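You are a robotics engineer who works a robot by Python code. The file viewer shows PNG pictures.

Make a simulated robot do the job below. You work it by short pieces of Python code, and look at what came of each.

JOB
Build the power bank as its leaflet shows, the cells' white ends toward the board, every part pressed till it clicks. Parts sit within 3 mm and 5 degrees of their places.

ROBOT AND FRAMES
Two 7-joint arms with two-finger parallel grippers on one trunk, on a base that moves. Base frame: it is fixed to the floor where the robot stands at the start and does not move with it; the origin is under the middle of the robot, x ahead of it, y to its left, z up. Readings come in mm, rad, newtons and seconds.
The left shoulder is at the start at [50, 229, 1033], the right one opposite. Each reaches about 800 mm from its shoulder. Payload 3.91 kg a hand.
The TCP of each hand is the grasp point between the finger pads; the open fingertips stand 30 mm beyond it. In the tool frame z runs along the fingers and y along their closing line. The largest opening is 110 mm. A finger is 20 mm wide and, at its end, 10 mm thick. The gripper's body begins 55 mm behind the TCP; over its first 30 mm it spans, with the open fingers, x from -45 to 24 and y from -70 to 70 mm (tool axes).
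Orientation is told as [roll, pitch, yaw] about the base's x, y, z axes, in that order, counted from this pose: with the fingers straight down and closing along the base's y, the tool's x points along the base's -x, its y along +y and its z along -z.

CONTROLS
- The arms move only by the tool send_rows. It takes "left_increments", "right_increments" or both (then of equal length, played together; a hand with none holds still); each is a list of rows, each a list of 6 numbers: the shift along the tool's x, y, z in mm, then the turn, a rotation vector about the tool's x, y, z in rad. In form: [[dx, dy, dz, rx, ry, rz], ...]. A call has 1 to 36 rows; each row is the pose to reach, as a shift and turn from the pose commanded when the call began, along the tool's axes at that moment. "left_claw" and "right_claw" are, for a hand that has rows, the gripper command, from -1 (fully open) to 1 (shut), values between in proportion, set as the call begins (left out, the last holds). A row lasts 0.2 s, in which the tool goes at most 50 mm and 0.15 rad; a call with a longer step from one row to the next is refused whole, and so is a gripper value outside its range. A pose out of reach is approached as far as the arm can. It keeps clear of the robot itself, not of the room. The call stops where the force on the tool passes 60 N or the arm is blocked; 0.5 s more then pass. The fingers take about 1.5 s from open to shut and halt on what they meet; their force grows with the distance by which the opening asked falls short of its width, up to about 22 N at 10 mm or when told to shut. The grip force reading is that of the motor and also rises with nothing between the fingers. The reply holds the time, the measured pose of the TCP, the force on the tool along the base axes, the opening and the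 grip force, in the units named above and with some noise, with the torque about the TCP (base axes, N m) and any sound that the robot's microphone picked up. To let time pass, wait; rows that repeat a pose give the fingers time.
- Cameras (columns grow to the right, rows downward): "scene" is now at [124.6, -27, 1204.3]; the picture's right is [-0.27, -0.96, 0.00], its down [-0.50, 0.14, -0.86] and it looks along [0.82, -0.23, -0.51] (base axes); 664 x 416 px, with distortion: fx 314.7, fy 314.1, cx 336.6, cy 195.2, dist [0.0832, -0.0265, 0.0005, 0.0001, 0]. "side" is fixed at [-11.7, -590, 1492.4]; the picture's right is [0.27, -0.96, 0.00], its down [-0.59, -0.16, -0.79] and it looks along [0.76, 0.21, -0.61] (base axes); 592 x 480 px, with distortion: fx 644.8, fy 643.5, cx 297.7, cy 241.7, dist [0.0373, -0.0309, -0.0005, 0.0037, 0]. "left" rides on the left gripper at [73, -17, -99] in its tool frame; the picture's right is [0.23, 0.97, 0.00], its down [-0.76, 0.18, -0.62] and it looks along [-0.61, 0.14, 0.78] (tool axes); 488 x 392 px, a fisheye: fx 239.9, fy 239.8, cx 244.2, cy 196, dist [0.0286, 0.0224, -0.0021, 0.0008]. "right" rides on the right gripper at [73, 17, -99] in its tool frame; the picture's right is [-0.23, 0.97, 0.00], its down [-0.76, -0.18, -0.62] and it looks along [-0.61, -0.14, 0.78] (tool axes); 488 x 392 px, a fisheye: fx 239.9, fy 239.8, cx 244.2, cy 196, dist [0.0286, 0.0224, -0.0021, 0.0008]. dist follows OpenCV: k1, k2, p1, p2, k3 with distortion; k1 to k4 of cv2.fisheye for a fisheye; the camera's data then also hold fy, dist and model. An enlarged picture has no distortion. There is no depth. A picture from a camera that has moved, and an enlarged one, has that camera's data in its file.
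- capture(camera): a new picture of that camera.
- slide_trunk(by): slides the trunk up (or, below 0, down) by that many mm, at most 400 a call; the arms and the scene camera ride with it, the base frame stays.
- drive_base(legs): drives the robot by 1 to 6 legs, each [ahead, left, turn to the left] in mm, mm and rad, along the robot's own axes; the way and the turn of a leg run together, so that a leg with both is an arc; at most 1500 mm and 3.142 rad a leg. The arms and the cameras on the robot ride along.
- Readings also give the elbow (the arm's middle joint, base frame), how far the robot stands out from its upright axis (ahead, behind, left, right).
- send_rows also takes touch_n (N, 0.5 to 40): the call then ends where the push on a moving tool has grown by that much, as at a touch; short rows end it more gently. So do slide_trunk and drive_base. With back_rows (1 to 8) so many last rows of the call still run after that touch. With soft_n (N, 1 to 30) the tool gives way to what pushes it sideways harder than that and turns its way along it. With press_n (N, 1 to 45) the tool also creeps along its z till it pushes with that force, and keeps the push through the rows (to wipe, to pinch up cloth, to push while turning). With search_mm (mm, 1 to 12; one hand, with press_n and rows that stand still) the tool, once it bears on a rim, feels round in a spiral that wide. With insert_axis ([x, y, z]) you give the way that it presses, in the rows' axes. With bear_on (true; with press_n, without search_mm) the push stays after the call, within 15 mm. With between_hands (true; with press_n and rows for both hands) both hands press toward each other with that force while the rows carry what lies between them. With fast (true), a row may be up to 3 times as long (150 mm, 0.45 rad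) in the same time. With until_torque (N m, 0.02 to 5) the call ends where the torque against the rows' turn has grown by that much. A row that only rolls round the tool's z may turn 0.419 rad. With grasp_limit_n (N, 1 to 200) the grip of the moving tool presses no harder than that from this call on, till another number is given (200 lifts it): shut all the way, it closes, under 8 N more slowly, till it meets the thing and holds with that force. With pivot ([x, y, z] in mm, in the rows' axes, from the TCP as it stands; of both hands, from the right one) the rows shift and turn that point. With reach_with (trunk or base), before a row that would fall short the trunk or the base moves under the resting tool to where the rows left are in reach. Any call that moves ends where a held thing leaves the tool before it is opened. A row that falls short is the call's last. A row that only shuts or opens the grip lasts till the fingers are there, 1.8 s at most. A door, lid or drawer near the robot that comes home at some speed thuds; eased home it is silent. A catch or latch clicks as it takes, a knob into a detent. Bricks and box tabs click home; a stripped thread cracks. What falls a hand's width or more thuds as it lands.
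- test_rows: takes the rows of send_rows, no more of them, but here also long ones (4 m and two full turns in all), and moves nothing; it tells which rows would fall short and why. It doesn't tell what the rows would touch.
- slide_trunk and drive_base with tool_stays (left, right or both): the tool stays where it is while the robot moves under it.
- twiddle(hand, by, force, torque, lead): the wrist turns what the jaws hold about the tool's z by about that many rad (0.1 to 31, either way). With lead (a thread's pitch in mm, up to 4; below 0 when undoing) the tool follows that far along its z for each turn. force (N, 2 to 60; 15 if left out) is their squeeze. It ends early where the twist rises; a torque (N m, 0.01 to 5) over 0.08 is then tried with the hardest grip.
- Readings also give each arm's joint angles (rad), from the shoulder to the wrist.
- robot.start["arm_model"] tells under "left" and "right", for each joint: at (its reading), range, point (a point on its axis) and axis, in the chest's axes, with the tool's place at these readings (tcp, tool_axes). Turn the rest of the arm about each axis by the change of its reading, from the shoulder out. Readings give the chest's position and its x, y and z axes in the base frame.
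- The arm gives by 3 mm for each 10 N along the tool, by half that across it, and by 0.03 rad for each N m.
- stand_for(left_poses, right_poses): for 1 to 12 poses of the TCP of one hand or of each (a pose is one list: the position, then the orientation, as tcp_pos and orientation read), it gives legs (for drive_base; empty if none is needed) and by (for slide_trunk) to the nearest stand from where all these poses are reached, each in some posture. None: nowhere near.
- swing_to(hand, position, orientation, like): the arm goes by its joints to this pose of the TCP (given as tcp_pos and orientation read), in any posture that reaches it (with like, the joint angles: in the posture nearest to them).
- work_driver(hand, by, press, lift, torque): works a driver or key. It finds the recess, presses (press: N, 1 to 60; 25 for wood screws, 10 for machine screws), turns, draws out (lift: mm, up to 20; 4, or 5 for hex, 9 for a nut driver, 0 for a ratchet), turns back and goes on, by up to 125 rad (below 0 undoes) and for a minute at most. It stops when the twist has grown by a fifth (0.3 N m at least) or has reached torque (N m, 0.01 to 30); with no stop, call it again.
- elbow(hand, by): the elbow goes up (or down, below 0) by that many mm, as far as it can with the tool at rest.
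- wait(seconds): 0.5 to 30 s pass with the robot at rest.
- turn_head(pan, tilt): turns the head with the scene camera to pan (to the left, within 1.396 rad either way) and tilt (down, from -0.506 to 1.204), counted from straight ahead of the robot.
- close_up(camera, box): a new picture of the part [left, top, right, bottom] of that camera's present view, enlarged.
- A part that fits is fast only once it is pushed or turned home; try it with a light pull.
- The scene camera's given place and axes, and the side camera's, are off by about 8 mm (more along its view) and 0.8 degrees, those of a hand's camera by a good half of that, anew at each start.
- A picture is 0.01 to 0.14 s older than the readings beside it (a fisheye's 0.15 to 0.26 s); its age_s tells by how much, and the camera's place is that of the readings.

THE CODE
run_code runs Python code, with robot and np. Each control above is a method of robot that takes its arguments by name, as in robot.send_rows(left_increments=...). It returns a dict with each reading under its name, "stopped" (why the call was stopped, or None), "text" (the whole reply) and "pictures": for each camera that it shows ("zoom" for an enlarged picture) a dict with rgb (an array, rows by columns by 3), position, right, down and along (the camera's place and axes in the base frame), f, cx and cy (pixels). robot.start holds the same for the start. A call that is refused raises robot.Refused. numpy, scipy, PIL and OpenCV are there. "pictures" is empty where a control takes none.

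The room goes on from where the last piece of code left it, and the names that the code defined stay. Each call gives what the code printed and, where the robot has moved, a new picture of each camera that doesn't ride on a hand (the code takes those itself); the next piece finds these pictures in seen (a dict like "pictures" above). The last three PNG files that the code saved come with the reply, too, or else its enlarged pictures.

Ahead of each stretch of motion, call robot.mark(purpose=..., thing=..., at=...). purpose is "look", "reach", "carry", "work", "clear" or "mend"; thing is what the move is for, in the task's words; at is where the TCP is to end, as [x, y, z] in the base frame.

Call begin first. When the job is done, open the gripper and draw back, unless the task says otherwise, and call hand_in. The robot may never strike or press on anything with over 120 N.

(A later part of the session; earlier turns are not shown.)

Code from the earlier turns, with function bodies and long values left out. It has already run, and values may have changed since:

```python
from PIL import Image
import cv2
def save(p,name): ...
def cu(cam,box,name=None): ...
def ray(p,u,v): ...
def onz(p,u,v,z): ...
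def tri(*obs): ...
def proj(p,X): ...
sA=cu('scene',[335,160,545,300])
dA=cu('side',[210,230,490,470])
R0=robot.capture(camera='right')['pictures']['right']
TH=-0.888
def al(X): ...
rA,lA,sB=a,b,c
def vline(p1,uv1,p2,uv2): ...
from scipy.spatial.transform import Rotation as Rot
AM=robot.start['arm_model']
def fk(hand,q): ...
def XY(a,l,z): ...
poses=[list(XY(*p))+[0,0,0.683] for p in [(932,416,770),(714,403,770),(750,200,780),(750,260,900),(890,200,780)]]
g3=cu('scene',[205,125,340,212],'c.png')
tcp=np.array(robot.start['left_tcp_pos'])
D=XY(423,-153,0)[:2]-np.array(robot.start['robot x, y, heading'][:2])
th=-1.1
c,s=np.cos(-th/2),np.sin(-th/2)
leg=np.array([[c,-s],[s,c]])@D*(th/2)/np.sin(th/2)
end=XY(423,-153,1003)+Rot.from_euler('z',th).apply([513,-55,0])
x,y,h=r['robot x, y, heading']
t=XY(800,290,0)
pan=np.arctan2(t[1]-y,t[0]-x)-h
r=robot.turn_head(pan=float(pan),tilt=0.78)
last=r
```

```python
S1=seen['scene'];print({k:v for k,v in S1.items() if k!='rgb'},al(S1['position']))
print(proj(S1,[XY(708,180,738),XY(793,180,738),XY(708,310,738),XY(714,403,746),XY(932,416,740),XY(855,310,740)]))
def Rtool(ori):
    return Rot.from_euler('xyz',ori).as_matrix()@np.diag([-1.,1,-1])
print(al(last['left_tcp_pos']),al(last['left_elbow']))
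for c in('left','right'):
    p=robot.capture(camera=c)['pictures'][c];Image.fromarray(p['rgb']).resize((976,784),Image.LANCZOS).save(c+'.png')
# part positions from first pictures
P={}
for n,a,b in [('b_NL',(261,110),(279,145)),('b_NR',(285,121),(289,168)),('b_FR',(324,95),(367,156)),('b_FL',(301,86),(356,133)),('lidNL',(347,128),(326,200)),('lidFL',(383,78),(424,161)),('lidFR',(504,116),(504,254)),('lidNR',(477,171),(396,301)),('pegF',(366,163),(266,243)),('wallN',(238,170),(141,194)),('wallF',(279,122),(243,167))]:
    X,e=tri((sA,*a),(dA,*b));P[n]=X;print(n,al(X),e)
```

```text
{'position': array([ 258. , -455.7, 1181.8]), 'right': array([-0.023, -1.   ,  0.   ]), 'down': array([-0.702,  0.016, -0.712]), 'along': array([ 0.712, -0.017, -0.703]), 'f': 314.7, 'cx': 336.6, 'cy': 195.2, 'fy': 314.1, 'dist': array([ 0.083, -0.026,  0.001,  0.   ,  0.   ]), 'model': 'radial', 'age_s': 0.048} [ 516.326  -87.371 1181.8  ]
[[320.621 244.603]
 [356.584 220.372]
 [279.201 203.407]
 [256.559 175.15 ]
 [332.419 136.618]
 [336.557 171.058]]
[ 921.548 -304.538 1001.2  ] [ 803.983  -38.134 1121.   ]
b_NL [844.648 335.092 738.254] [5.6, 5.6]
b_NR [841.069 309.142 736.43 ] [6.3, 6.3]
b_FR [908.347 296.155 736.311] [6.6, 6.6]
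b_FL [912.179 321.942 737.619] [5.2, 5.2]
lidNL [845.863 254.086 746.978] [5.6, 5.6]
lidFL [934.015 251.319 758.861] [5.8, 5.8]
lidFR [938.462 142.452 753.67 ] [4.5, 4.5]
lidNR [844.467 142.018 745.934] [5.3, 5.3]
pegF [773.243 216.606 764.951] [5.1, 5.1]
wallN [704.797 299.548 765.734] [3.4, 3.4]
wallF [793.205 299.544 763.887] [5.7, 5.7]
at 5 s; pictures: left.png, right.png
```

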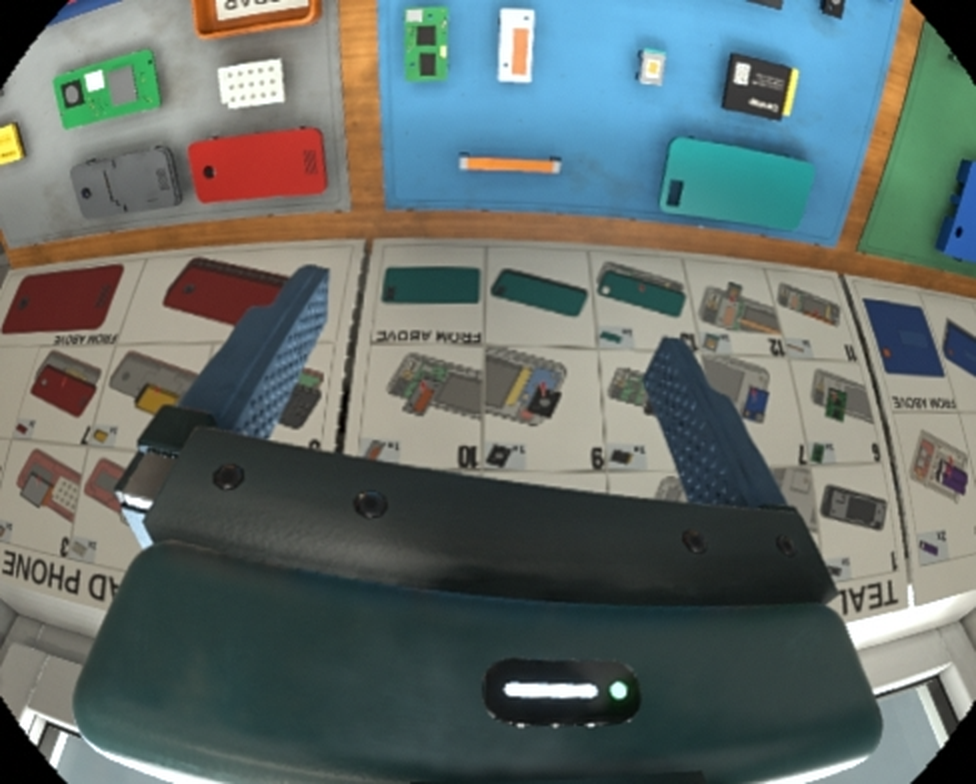

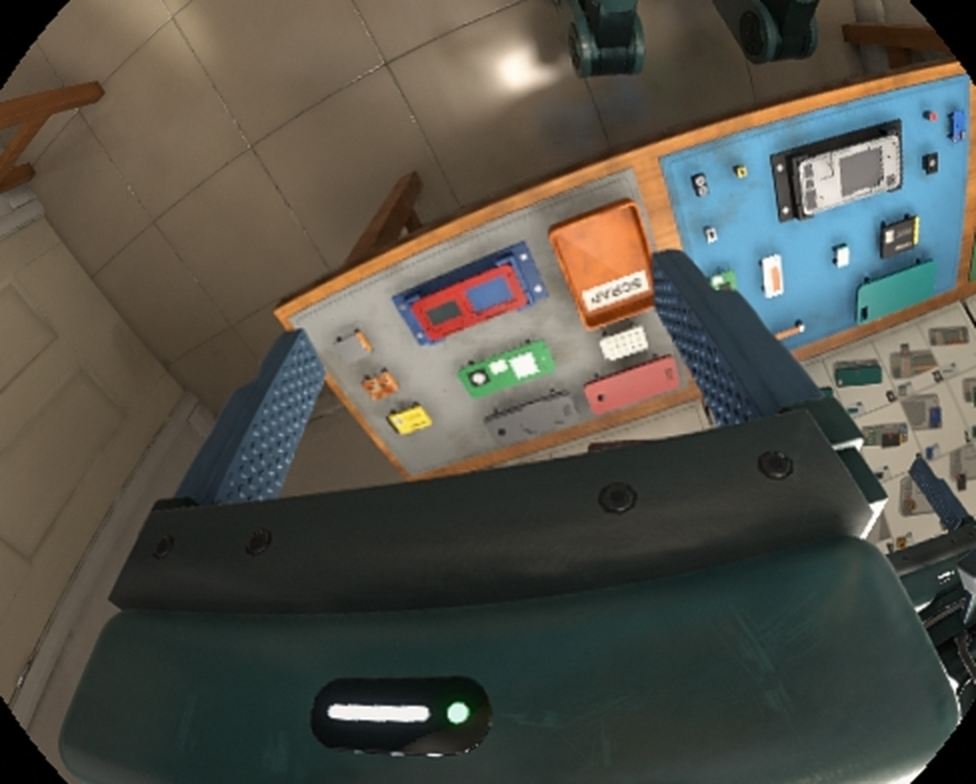

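```python
from scipy.spatial.transform import Slerp
RT=Rot.from_euler('z',TH).as_matrix()   # table->base
def Rh(yaw=0,tilt=0,roll=0):
    # tool orientation in table frame; tilt>0 leans the wrist away from wall (-l)
    return Rot.from_euler('z',np.pi/2+yaw).as_matrix()@Rot.from_euler('y',-tilt).as_matrix()@Rot.from_euler('x',roll).as_matrix()@np.diag([-1.,1,-1])
def meas(r):
    return RT.T@np.array(r['left_tcp_pos']),RT.T@Rtool(r['left_orientation'])
def eul(R):
    e=Rot.from_matrix(R@np.diag([-1.,1,-1])).as_euler('xyz');return np.array([e[2]-np.pi/2,-e[1],e[0]])
cmd=meas(last)
def mkrows(wps,step=45,rstep=0.14,start=None,ease=True):
    p0,R0=start or cmd;rows=[];pp,RR=p0,R0
    for w in wps:
        p,R=np.array(w[0],float),w[1];st=w[2] if len(w)>2 else step
        ang=Rot.from_matrix(RR.T@R).magnitude()
        n=max(1,int(np.ceil(max(np.linalg.norm(p-pp)/st,ang/rstep))))
        sl=Slerp([0,1],Rot.from_matrix([RR,R]))
        for i in range(1,n+1):
            q=pp+(p-pp)*i/n;Q=sl(i/n).as_matrix()
            rows.append([float(x) for x in np.r_[R0.T@(q-p0),Rot.from_matrix(R0.T@Q).as_rotvec()]])
        pp,RR=p,R
    return rows
def rep(r):
    p,R=meas(r)
    print('t',r['clock'],'pos',p.round(1),'ytr',eul(R),'F',(RT.T@np.array(r['left_force'])).round(1),'M',(RT.T@np.array(r['left_moment'])).round(2),'gap',r['left_finger_gap'],r['left_finger_force'],'elb',al(r['left_elbow']).round(0),'stop',r['stopped'])
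    known=('clock','left_','right_','trunk','robot x','stands','chest','head')
    for ln in r['text'].split('\n'):
        if not ln.startswith(known) or 'mean' in ln: print('   >>',ln)
def move(wps,gap=None,step=45,hold=0,**kw):
    global cmd,last
    rows=mkrows(wps,step);rows+= [rows[-1]]*hold
    if gap is not None: kw['left_claw']=float(np.clip(1-2*gap/110,-1,1))
    r=robot.send_rows(left_increments=rows,**kw);last=r
    if r['stopped'] or 'press_n' in kw or 'soft_n' in kw: cmd=meas(r)
    else: cmd=(np.array(wps[-1][0],float),wps[-1][1])
    rep(r);return r
def mark(purpose,thing,p): robot.mark(purpose=purpose,thing=thing,at=[float(x) for x in RT@np.array(p,float)])
w=[([790,250,880],Rh())]
t=robot.test_rows(left_increments=mkrows(w));print(t['text'])
t2=robot.test_rows(left_increments=mkrows(w+[([877,315,770],Rh(-.2)),([750,210,790],Rh()),([932,416,768],Rh()),([714,403,770],Rh())],step=1000,rstep=1));print(t2['text'])
```

```text
every row is in reach
every row is in reach
at 5 s; pictures: scene, side
```

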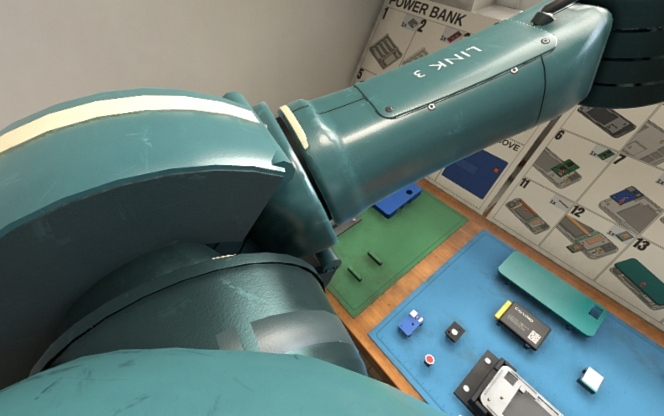

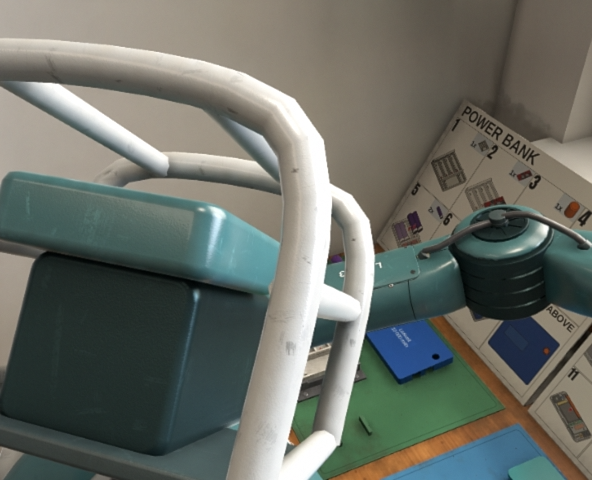

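```python
import time
mark('reach','board',[877,315,768])
r=move([([790,215,875],Rh(-0.4))],gap=88)
time.sleep(0.6)
def T(p):
    q=dict(p)
    for k in('position','right','down','along'): q[k]=RT.T@np.array(p[k],float)
    return q
def cap(cam='left',name=None):
    p=T(robot.capture(camera=cam)['pictures'][cam])
    if name: Image.fromarray(p['rgb']).resize((p['rgb'].shape[1]*2,p['rgb'].shape[0]*2),Image.LANCZOS).save(name)
    return p
def zoom(X,half,name=None,cam='left',full=None):
    full=full or cap(cam);u,v=proj(full,X)[0]
    H,W=full['rgb'].shape[:2]
    u=np.clip(u,half,W-half);v=np.clip(v,half,H-half)
    p=T(cu(cam,[u-half,v-half,u+half,v+half]))
    if name: Image.fromarray(p['rgb']).resize((p['rgb'].shape[1]*2,p['rgb'].shape[0]*2),Image.LANCZOS).save(name)
    return p
V1=cap(name='a.png')
z=zoom([750,245,760],75,'b.png',full=V1);print({k:v for k,v in z.items() if k!='rgb'},z['rgb'].shape)
```

```text
t 8.4 pos [788.5 216.7 878.3] ytr [-0.4   -0.006 -0.004] F [-0.3 -0.  -0.2] M [ 0.01 -0.01  0.03] gap 88.1 0.1 elb [ 535.  377. 1027.] stop None
   >> left joints allow a turn about the tool's z of: [1.571, -4.189]
{'position': array([774.373, 142.429, 975.7  ]), 'right': array([-0.985,  0.169, -0.001]), 'down': array([0.133, 0.776, 0.617]), 'along': array([ 0.105,  0.608, -0.787]), 'f': 658.7, 'cx': 99.2, 'cy': 437.2, 'age_s': 0.212} (488, 488, 3)
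at 8 s; pictures: scene, side, a.png, b.png
```

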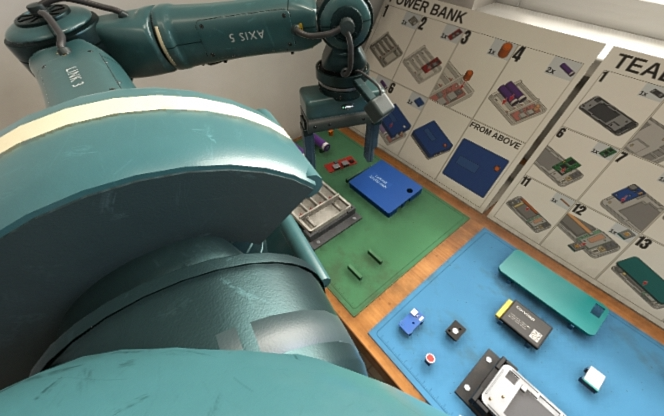

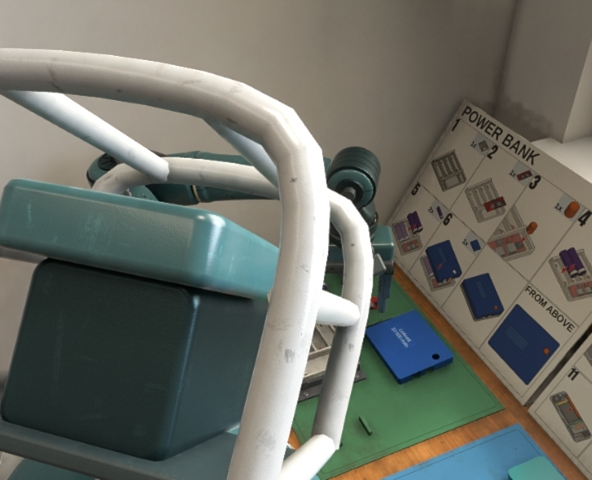

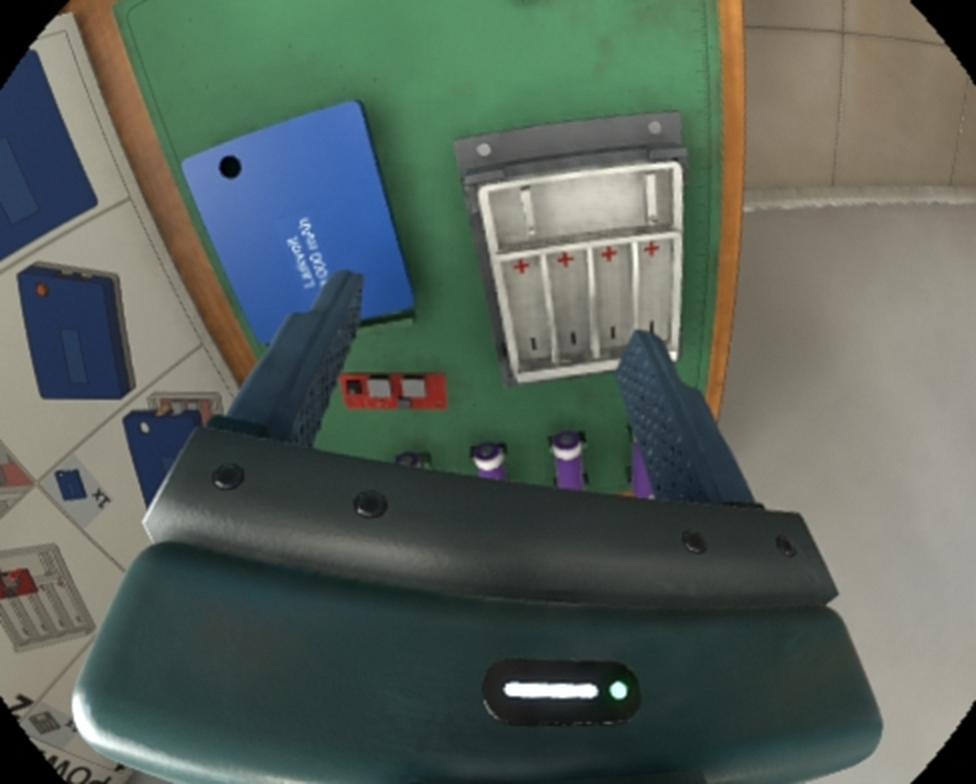

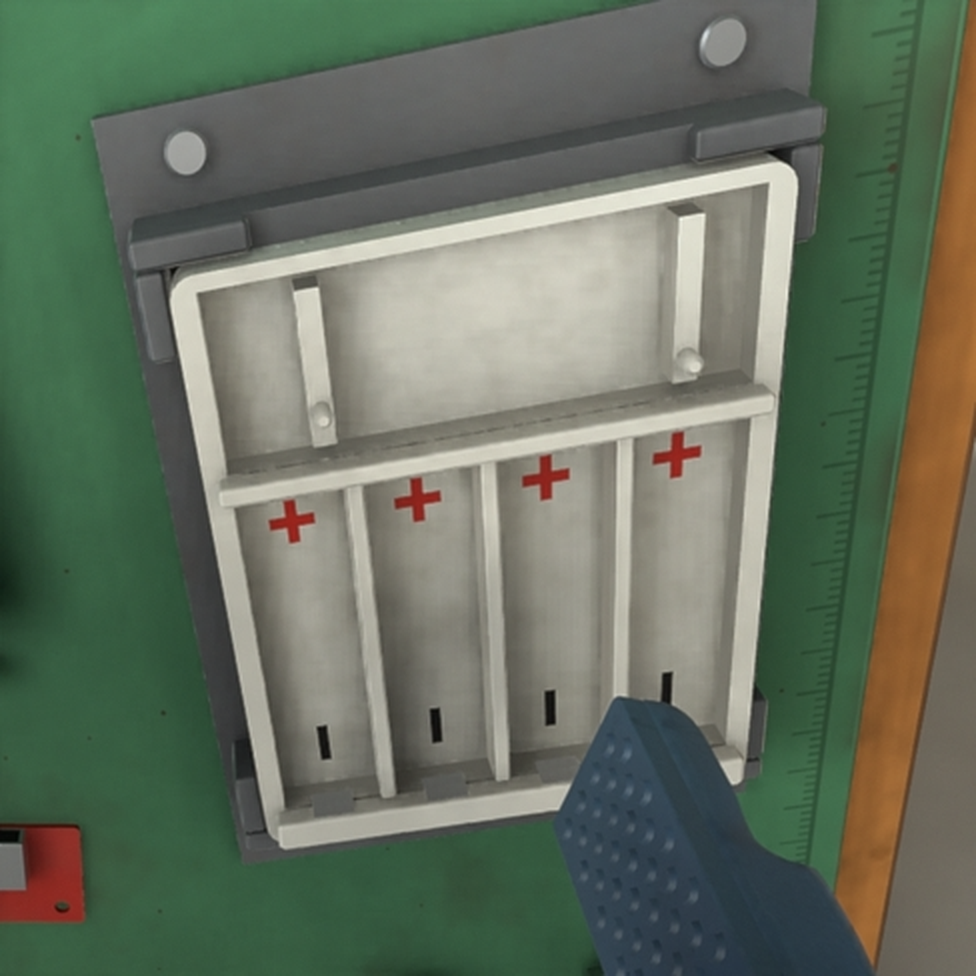

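```python
CAL=np.zeros(6)  # camera correction in camera axes: t(3), rotvec(3)
def camR(p): return np.stack([p['right'],p['down'],p['along']],1)
class View:
    def __init__(s,box=(70,0,410,270),size=80,stride=64,cam='left'):
        s.full=cap(cam);s.tiles=[];s.cam=cam
        nx=max(1,int(np.ceil((box[2]-box[0]-size)/stride))+1);ny=max(1,int(np.ceil((box[3]-box[1]-size)/stride))+1)
        for v in np.linspace(box[1],box[3]-size,ny):
            for u in np.linspace(box[0],box[2]-size,nx):
                try: s.tiles.append(T(cu(cam,[u,v,u+size,v+size])))
                except robot.Refused as e: print('ref',u,v,e)
        ps=s.tiles+[s.full]
        s.o0=np.mean([p['position'] for p in ps],0);s.R0=Rot.from_matrix([camR(p) for p in ps]).mean().as_matrix()
        s.sd=np.std([p['position'] for p in ps],0)
        s.tcp=meas(last);s.gap=last['left_finger_gap']
    def pose(s,cal=None):
        cal=CAL if cal is None else cal
        if s.cam!='left': cal=np.zeros(6)
        return s.o0+s.R0@cal[:3],s.R0@Rot.from_rotvec(cal[3:6]).as_matrix()
    def norm(s,X,cal=None):
        o,R=s.pose(cal);c=(np.array(X,float)-o)@R;return c[...,:2]/c[...,2:]
    def sample(s,n):
        out=np.zeros(n.shape[:2]+(3,),np.uint8);best=np.full(n.shape[:2],-1.)
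        for p in s.tiles:
            u=(p['cx']+p['f']*n[...,0]).astype(np.float32);v=(p['cy']+p['f']*n[...,1]).astype(np.float32)
            H,W=p['rgb'].shape[:2];m=np.minimum(np.minimum(u,W-1-u),np.minimum(v,H-1-v))
            k=(m>best)&(m>=0)
            if k.any():
                im=cv2.remap(p['rgb'],u,v,cv2.INTER_CUBIC);out[k]=im[k];best[k]=m[k]
        return out
    def ortho(s,a0,a1,l0,l1,z,res=8,grid=True,name=None):
        # picture: right = -l, up = +a
        L=l1-np.arange(int((l1-l0)*res))/res;A=a1-np.arange(int((a1-a0)*res))/res
        X=np.stack(np.broadcast_arrays(A[:,None],L[None,:],float(z)),-1)
        im=s.sample(s.norm(X))
        if grid:
            im=im.copy()
            for a in range(int(np.ceil(a0/10))*10,int(a1)+1,10):
                y=int(round((a1-a)*res));cv2.putText(im,str(a),(2,y+4),0,0.4,(255,255,0),1)
                for l in range(int(np.ceil(l0/10))*10,int(l1)+1,10):
                    x=int(round((l1-l)*res));cv2.drawMarker(im,(x,y),(255,255,0),0,5,1)
            for l in range(int(np.ceil(l0/10))*10,int(l1)+1,10):
                cv2.putText(im,str(l),(int((l1-l)*res)-12,12),0,0.4,(255,255,0),1)
        if name: Image.fromarray(im).save(name)
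        return im
    def rayn(s,n,cal=None):
        o,R=s.pose(cal);d=R@np.array([n[0],n[1],1.]);return o,d/np.linalg.norm(d)
t0=time.time();W1=View();print(time.time()-t0,W1.sd,[p['f'] for p in W1.tiles])
W1.ortho(690,810,160,330,762,7,name='a.png')
W1.ortho(820,960,130,380,737,5,name='b.png')
SV1=View(box=(285,120,430,260),size=60,stride=50,cam='scene')
SV1.ortho(680,960,130,440,740,4,name='c.png');
```

```text
17.298596382141113 [0. 0. 0.] [682.5, 809.8, 914.6, 929.0, 829.0, 704.8, 890.5, 1103.3, 1204.4, 1218.4, 1122.9, 929.9, 1024.5, 1250.5, 1394.1, 1400.4, 1279.2, 1063.6, 1014.6, 1242.3, 1386.0, 1392.1, 1272.4, 1055.4]
at 8 s; pictures: a.png, b.png, c.png
```

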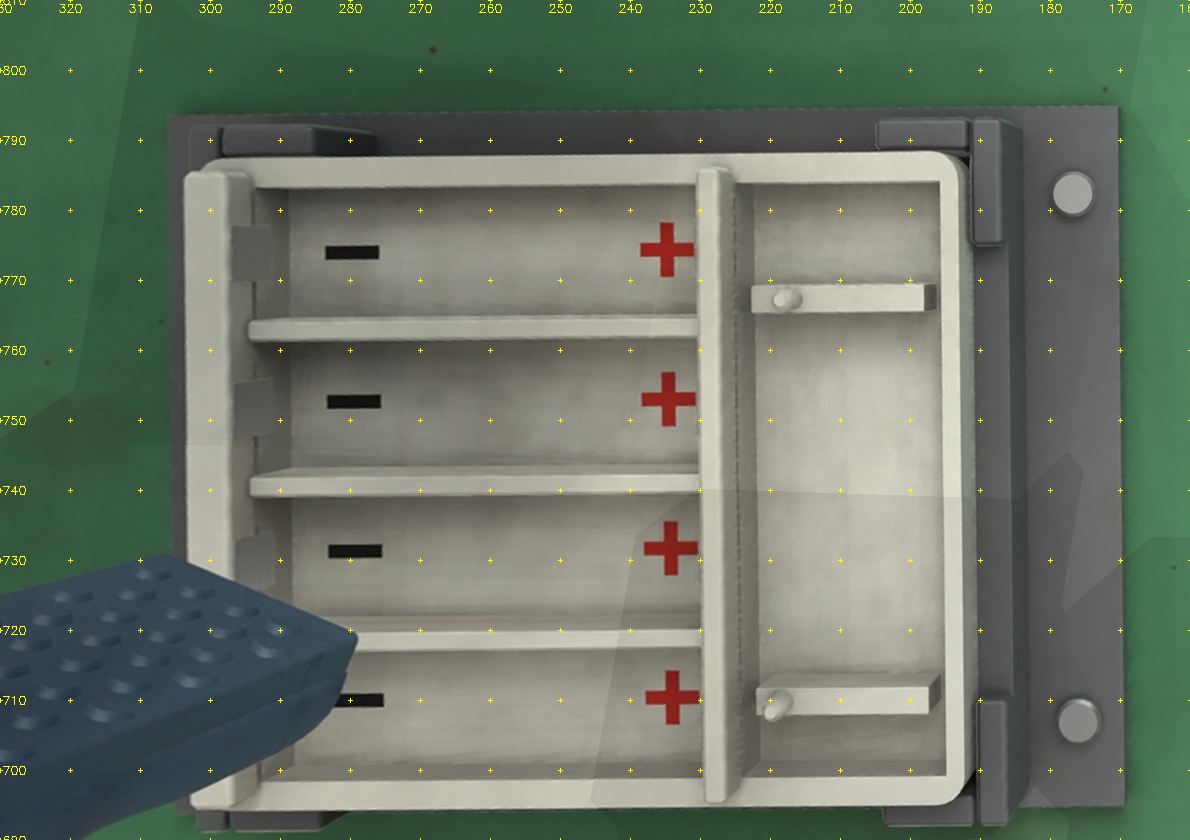

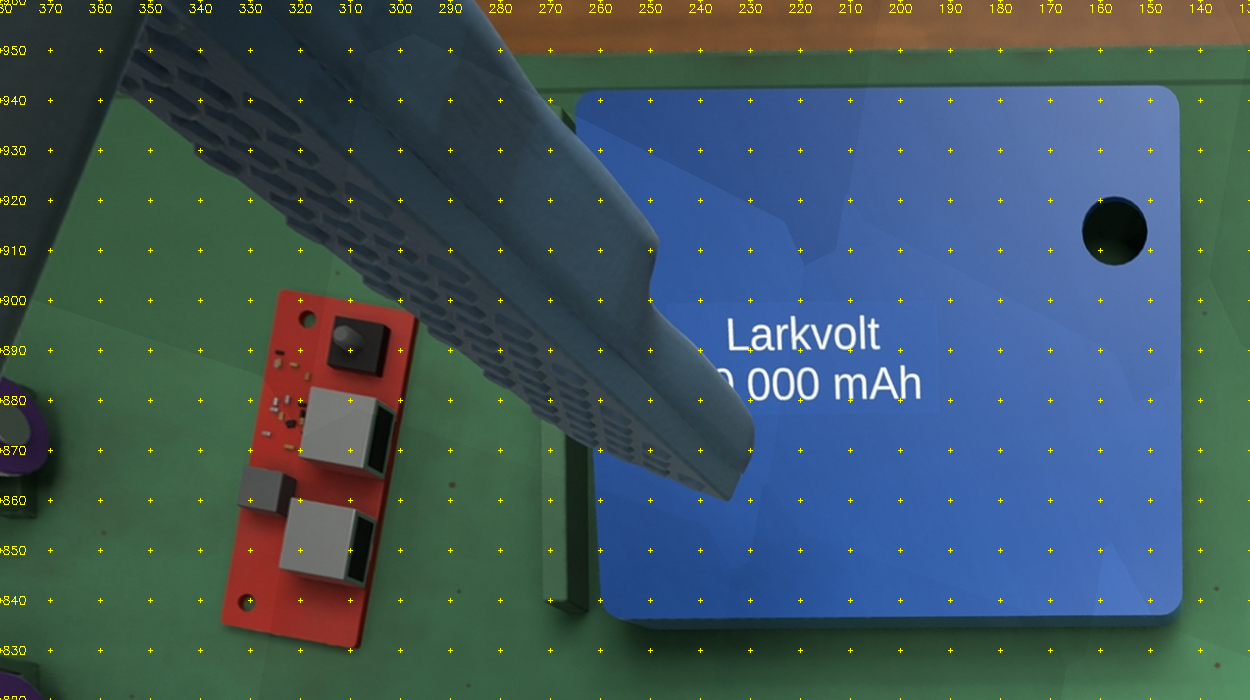

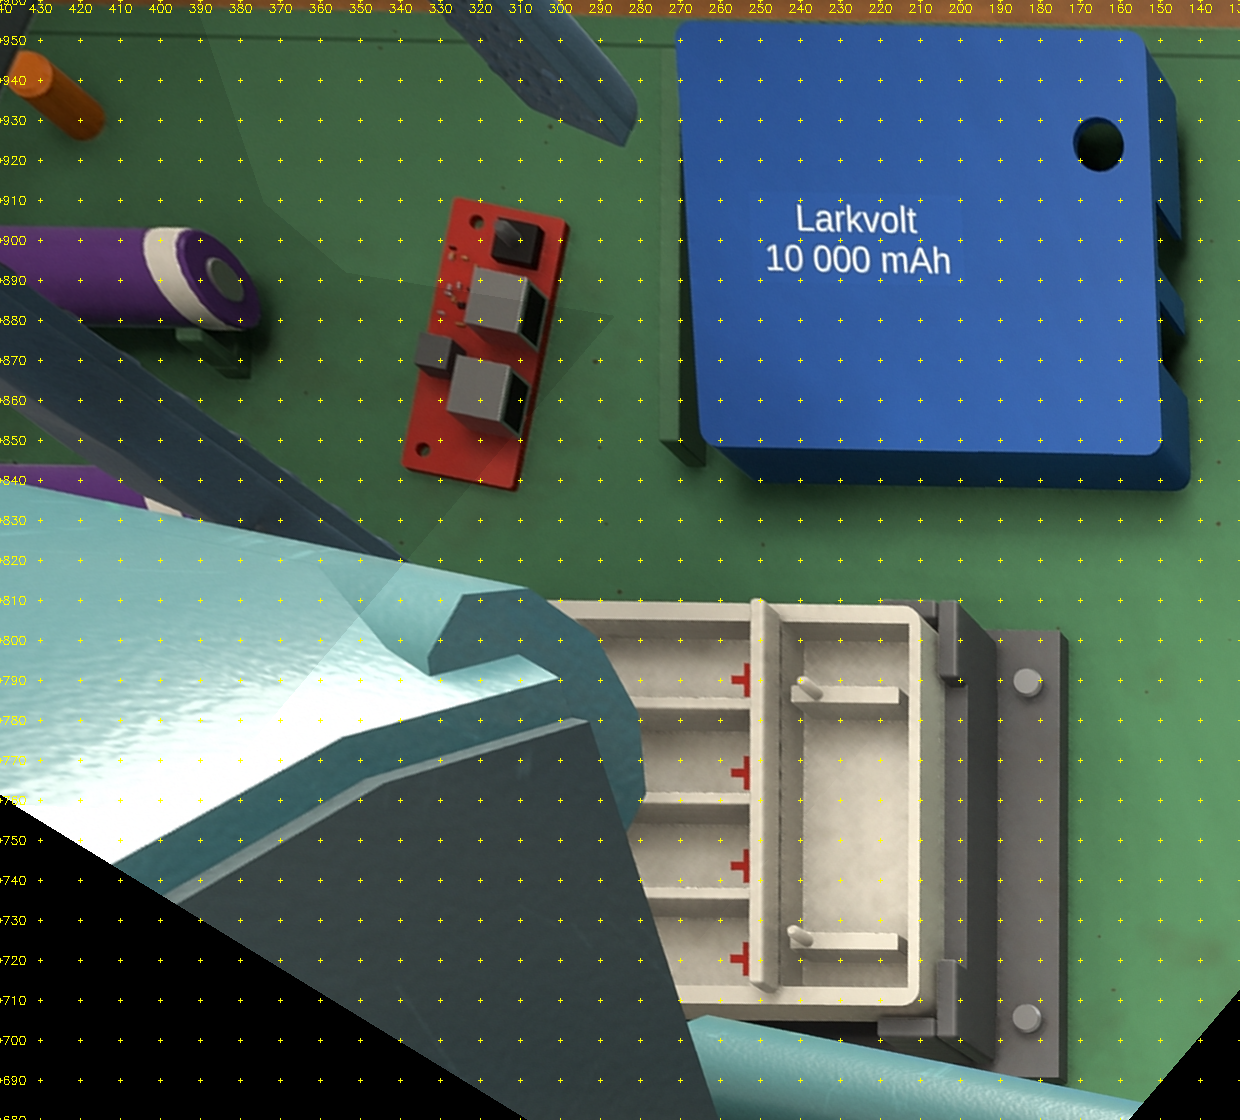

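```python
cmd=meas(last)
mark('reach','board',[866,316,768])
r=move([([826,264,838],Rh(-0.171))],step=30)
W2=View(box=(60,0,440,270))
r=move([([866,316,805],Rh(-0.171))],step=30)
W3=View(box=(60,0,440,270))
for W,n in((W2,'a.png'),(W3,'b.png')):
    Image.fromarray(W.full['rgb']).resize((976,784),Image.LANCZOS).save(n)
W2.ortho(690,810,160,330,762,7,name='c.png');
```

```text
t 9.4 pos [826.9 263.1 837.4] ytr [-0.176  0.005  0.004] F [-0.   0.1  0.1] M [-0.   -0.02  0.  ] gap 88.1 0.1 elb [ 549.  375. 1029.] stop None
   >> left joints allow a turn about the tool's z of: [1.571, -4.189]
t 10.5 pos [866.4 314.5 802.1] ytr [-0.177  0.005  0.003] F [-1.2  0.3 -0.4] M [0.   0.02 0.04] gap 88.1 0.1 elb [ 576.  370. 1028.] stop None
   >> left joints allow a turn about the tool's z of: [1.396, -4.363]
at 10 s; pictures: scene, side, a.png, b.png, c.png
```

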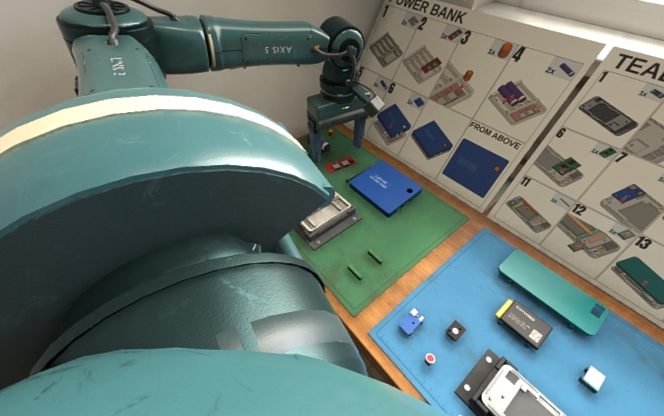

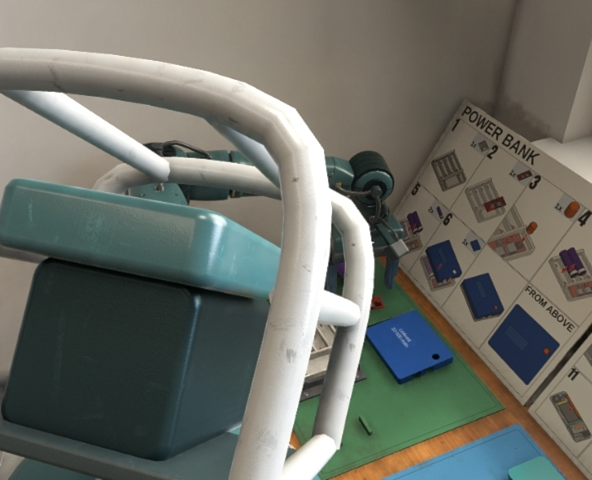

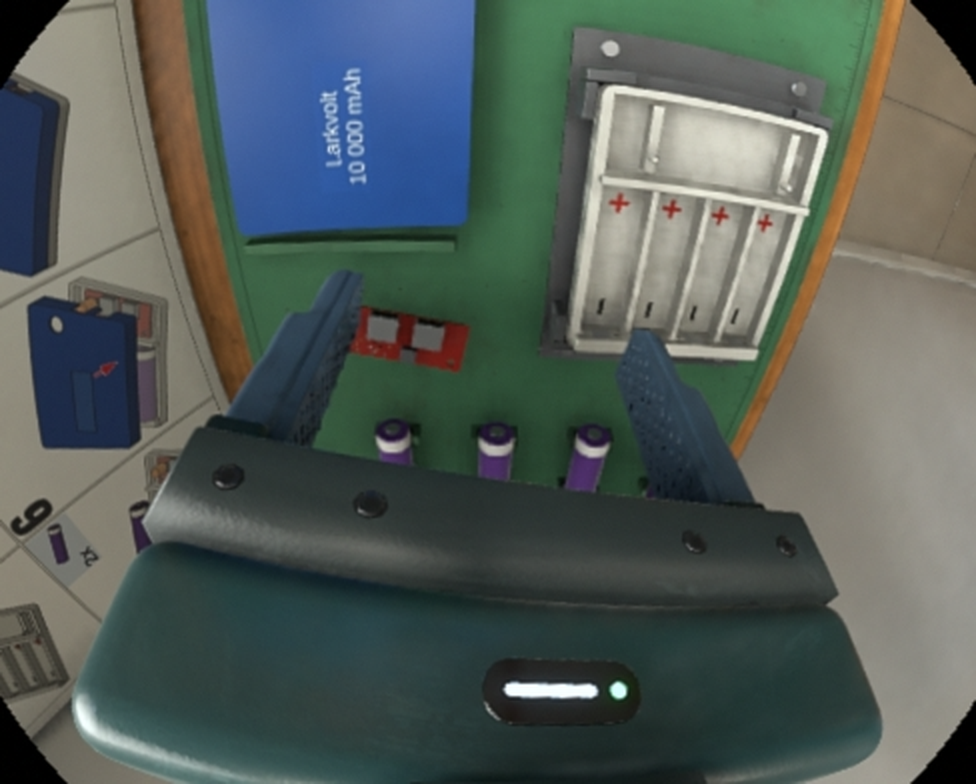

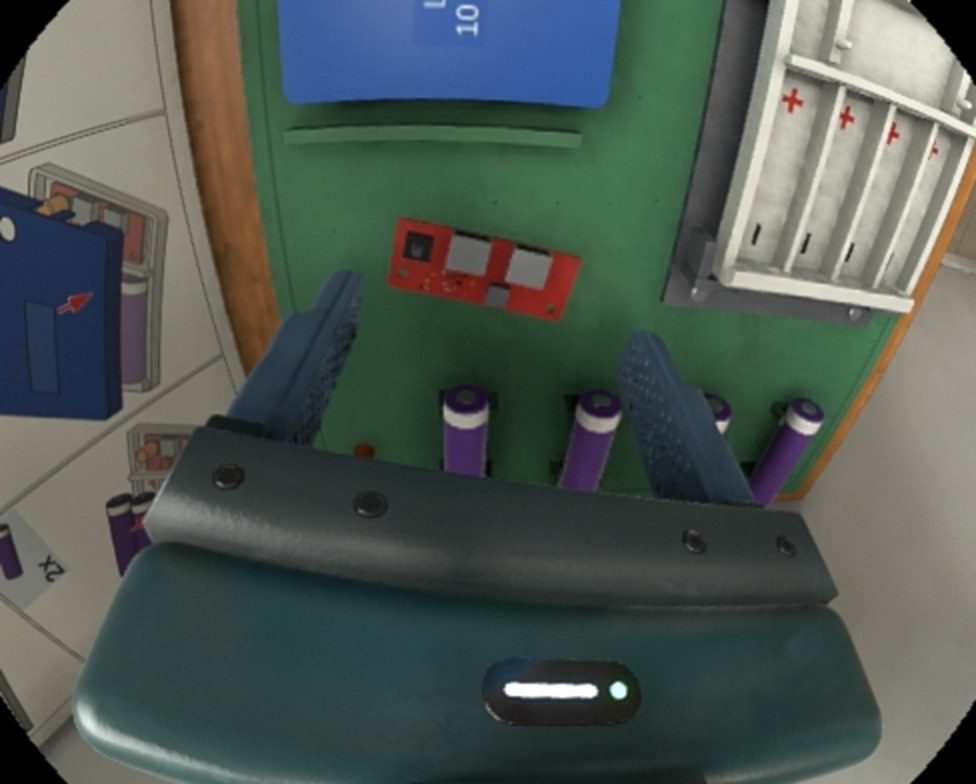

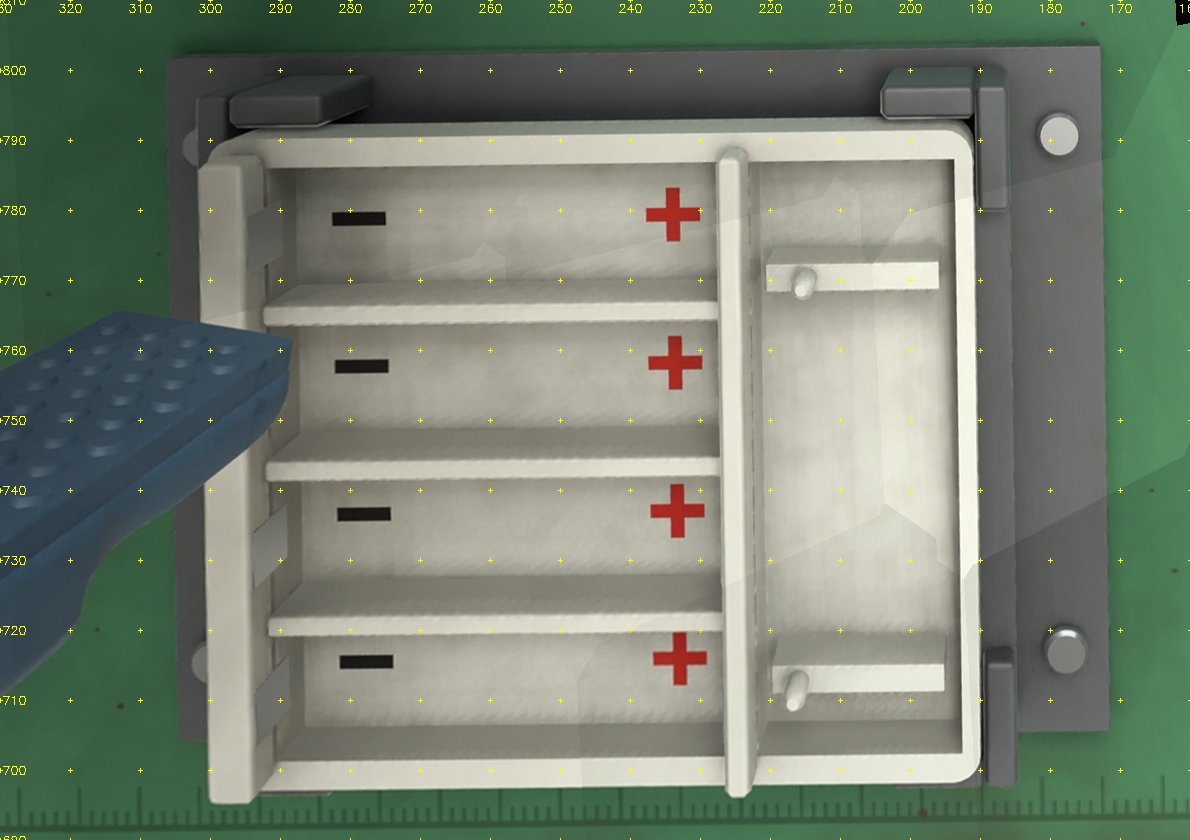

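```python
for W in (W1,W2,W3):
    p,R=W.tcp;print(R.T@(W.o0-p),Rot.from_matrix(R.T@W.R0).as_rotvec().round(4)*1000)
def persp(W,Xc,f=2000,size=(600,600),name=None,cal=None):
    # virtual pinhole looking at Xc; returns image and function px->normalized
    o,R=W.pose(cal);d=R.T@(np.array(Xc,float)-o);d/=np.linalg.norm(d)
    x=np.cross([0,1,0],d);x/=np.linalg.norm(x);y=np.cross(d,x);Q=np.stack([x,y,d],1)
    def tonorm(u,v):
        r=np.stack(np.broadcast_arrays((u-size[0]/2)/f,(v-size[1]/2)/f,1.),-1)@Q.T
        return r[...,:2]/r[...,2:]
    def topx(X,cal=None):
        n=W.norm(X,cal);r=np.concatenate([n,np.ones(n.shape[:-1]+(1,))],-1)@Q
        return r[...,:2]/r[...,2:]*f+np.array(size)/2
    U,Vv=np.meshgrid(np.arange(size[0]),np.arange(size[1]))
    im=W.sample(tonorm(U,Vv))
    if name: Image.fromarray(im).save(name)
    return im,tonorm,topx
def tool(W,x): return W.tcp[0]+np.array(x,float)@W.tcp[1].T
i1,n1,p1=persp(W3,tool(W3,[0,-44,18]),f=2200);i2,n2,p2=persp(W3,tool(W3,[0,44,18]),f=2200)
for im,pp,s in((i1,p1,-1),(i2,p2,1)):
    for x in (-10,10):
        for y in (44,54):
            u=pp(tool(W3,[x,s*y,30]));cv2.drawMarker(im,tuple(int(k) for k in u),(255,255,0),0,7,1);print(s*y,x,u)
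Image.fromarray(np.clip(np.hstack([i1,i2]).astype(float)*1.8,0,255).astype(np.uint8)).save('a.png')
W3.ortho(820,950,260,420,737,7,name='b.png');
W3.ortho(690,830,200,420,760,6,name='c.png');
```

```text
[ 74.558 -16.262 -96.89 ] [-567.2 -447.9 1287.8]
[ 73.499 -17.077 -98.538] [-566.6 -450.5 1285.6]
[ 73.74  -18.132 -99.225] [-567.4 -451.  1287.1]
-44 -10 [335.071 335.076]
-54 -10 [199.378 313.541]
-44 10 [347.867  80.366]
-54 10 [202.381  60.474]
44 -10 [212.038 309.008]
54 -10 [329.522 333.909]
44 10 [317.283  89.646]
54 10 [439.201 121.658]
at 10 s; pictures: a.png, b.png, c.png
```

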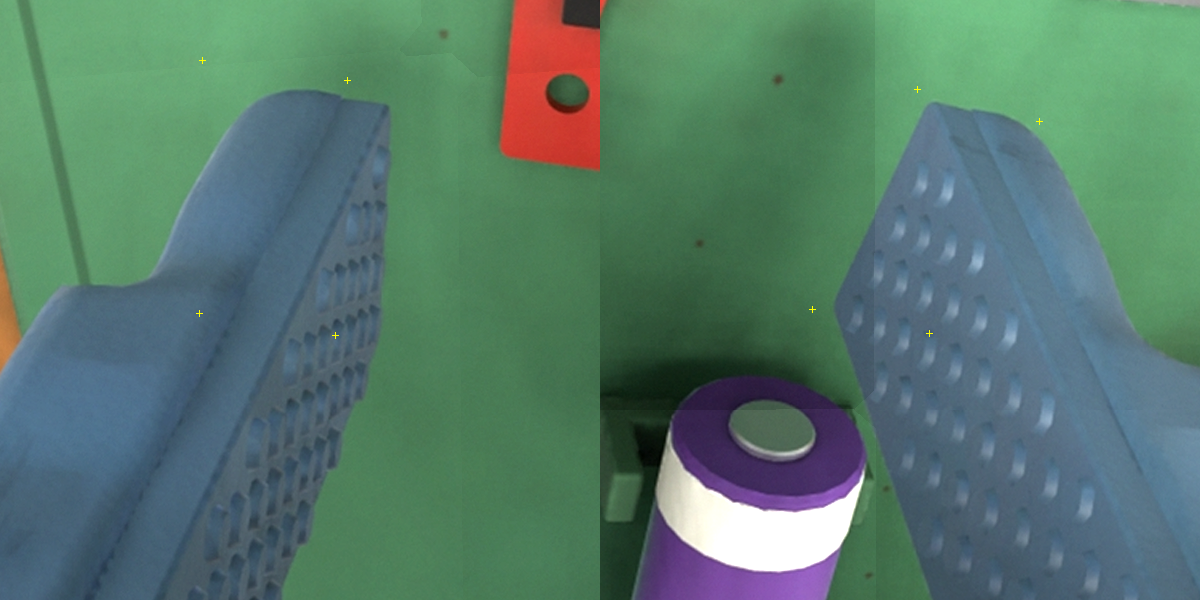

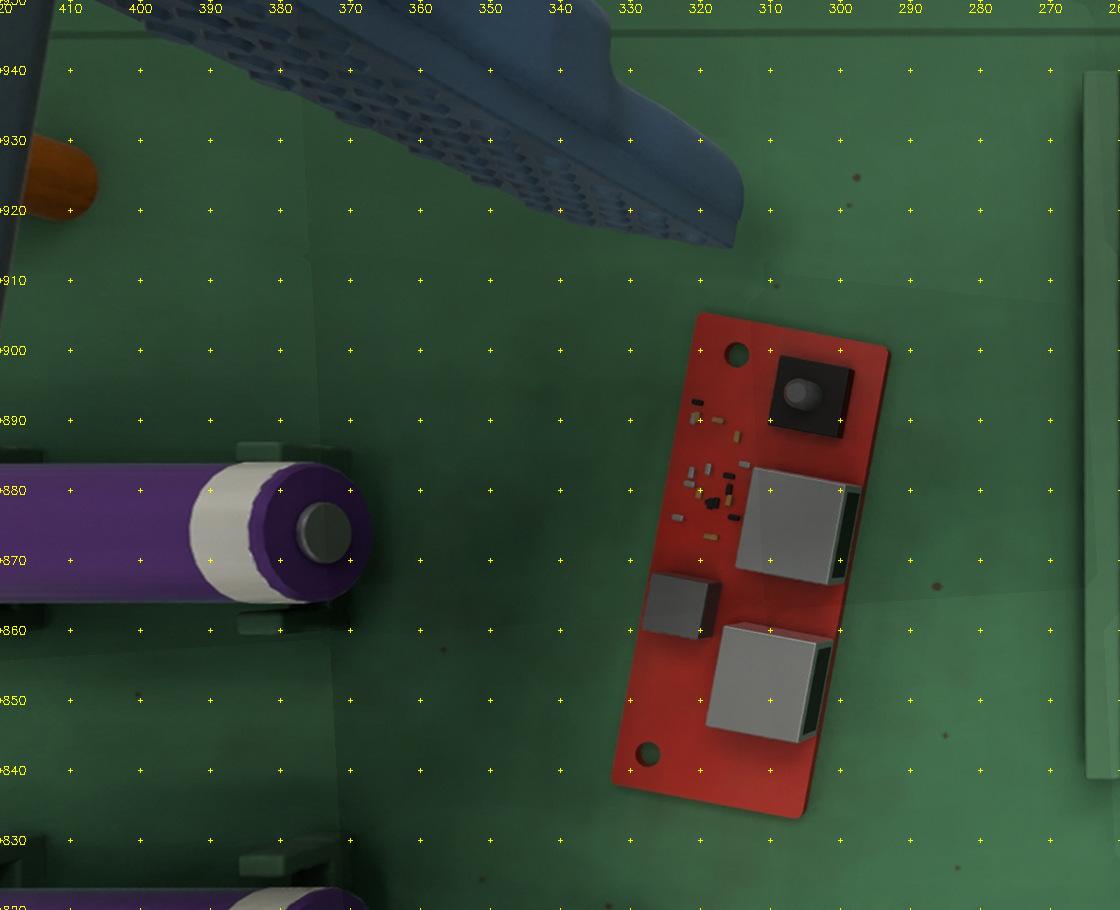

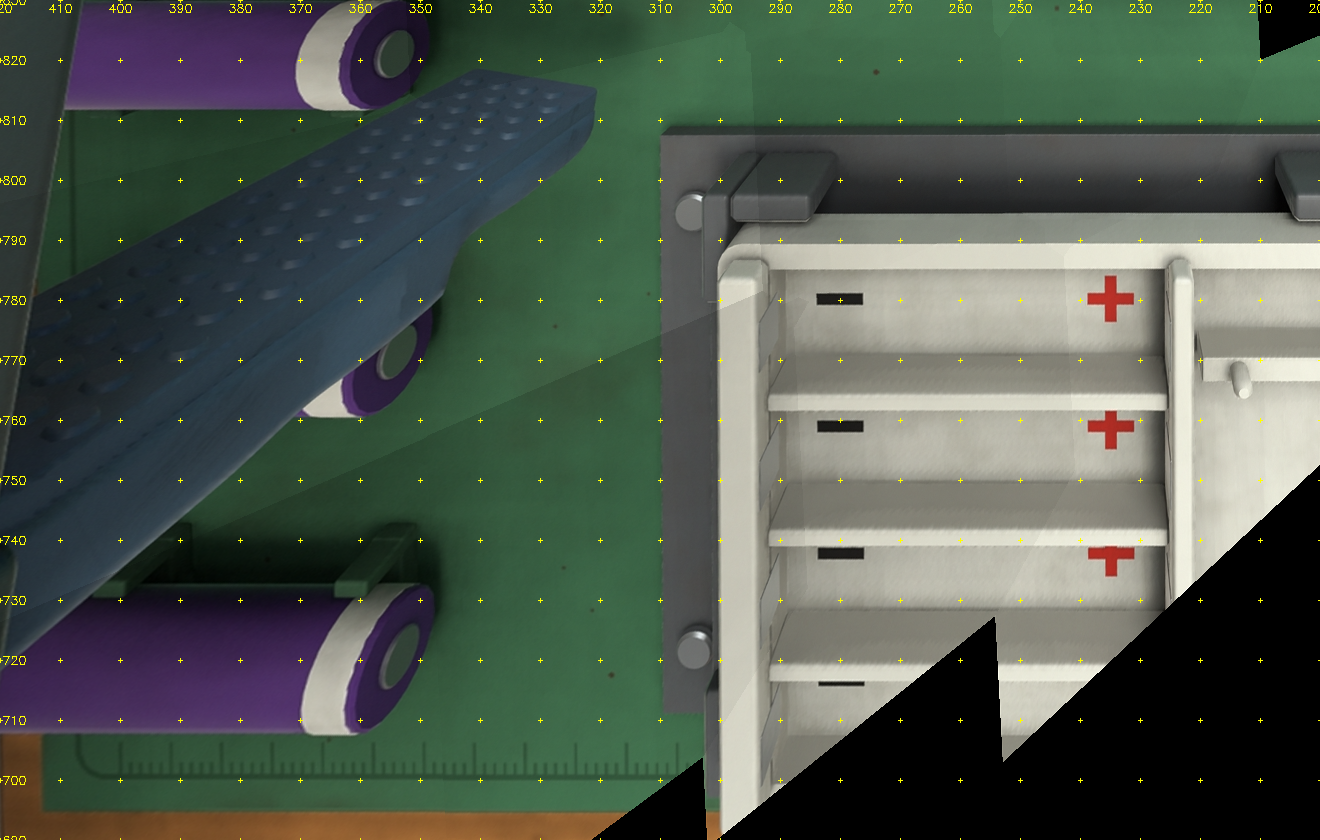

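```python
from scipy import ndimage as ndi
def specks(W,a0,a1,l0,l1,z,res=6):
    im=W.ortho(a0,a1,l0,l1,z,res,grid=False).astype(float)
    g=im[...,1];bg=cv2.medianBlur(im.astype(np.uint8),21).astype(float)
    green=(bg[...,1]>bg[...,0]*1.25)&(bg[...,1]>bg[...,2]*1.2)&(bg[...,1]>35)
    green=ndi.binary_erosion(green,iterations=10)
    rat=(im[...,0]+1)/(im[...,1]+1)-(bg[...,0]+1)/(bg[...,1]+1)
    d=ndi.gaussian_filter((bg[...,1]-g)/(bg[...,1]+1),1.5);rr=ndi.gaussian_filter(rat,1.5)
    lab,n=ndi.label((d>0.07)&green);out=[]
    for i,sl in enumerate(ndi.find_objects(lab)):
        m=lab[sl]==i+1;h,w=m.shape
        if max(h,w)>14 or m.sum()<5 or max(h,w)>2*min(h,w) or rr[sl][m].max()<0.06: continue
        cy,cx=ndi.center_of_mass((d[sl]-0.06)*m)
        out.append([a1-(cy+sl[0].start)/res,l1-(cx+sl[1].start)/res,z])
    return np.array(out)
SP=[specks(W,660,950,100,440,735) for W in (W1,W2,W3)]
print([len(s) for s in SP])
OBS={}
def add(name,W,X): OBS.setdefault(name,{})[W]=W.norm(X)
for i,x in enumerate(SP[1]):
    s=''
    for W,S in((W1,SP[0]),(W3,SP[2])):
        d=np.linalg.norm(S-x,axis=1);j=d.argmin()
        if d[j]<6: add('s%d'%i,W2,x);add('s%d'%i,W,S[j]);s+=str((S[j]-x)[:2].round(2))
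        else: s+='   ---   '
    if 's%d'%i in OBS: print(i,x[:2].round(1),s)
```

```text
[31, 24, 18]
0 [925.  301.4]    ---   [ 0.35 -3.  ]
1 [866.3 289.1] [-2.5   1.74][-0.15 -2.3 ]
2 [856.4 359.8] [-2.26  1.33][ 0.66 -1.69]
3 [849.4 403.8]    ---   [ 1.16 -1.41]
4 [844.8 287.7] [-2.45  1.83][-0.19 -2.08]
5 [825.8 285.7] [-2.39  1.9 ][-0.27 -1.88]
6 [823.4 354. ] [-2.22  1.52][ 0.37 -1.4 ]
7 [821.8 247. ] [-2.54  2.08][-0.68 -2.07]
8 [819.7 335.8] [-2.13  1.6 ][ 0.29 -1.55]
9 [808.9 282.1] [-2.37  2.  ][-0.34 -1.7 ]
10 [802.8 173.6] [-2.6   2.42]   ---   
11 [797.4 383.4] [3.75 4.45]   ---   
12 [796.3 395.6]    ---   [ 0.98 -0.9 ]
13 [787.5 151.4] [-2.74  2.57]   ---   
14 [764.8 326.3]    ---   [ 0.23 -1.2 ]
15 [758.2 344.3] [-1.97  1.83][ 0.44 -0.94]
17 [725.8 162.1] [-2.63  2.7 ]   ---   
19 [712.6 158.4] [-2.63  2.77]   ---   
20 [702.8 336.3]    ---   [ 0.12 -0.14]
21 [690.2 332.4]    ---   [ 0.06 -0.05]
22 [682.1 130.9] [-2.72  2.94]   ---   
23 [670.  138.6] [-2.67  2.9 ]   ---
at 10 s; pictures: none, as the robot has not moved
```

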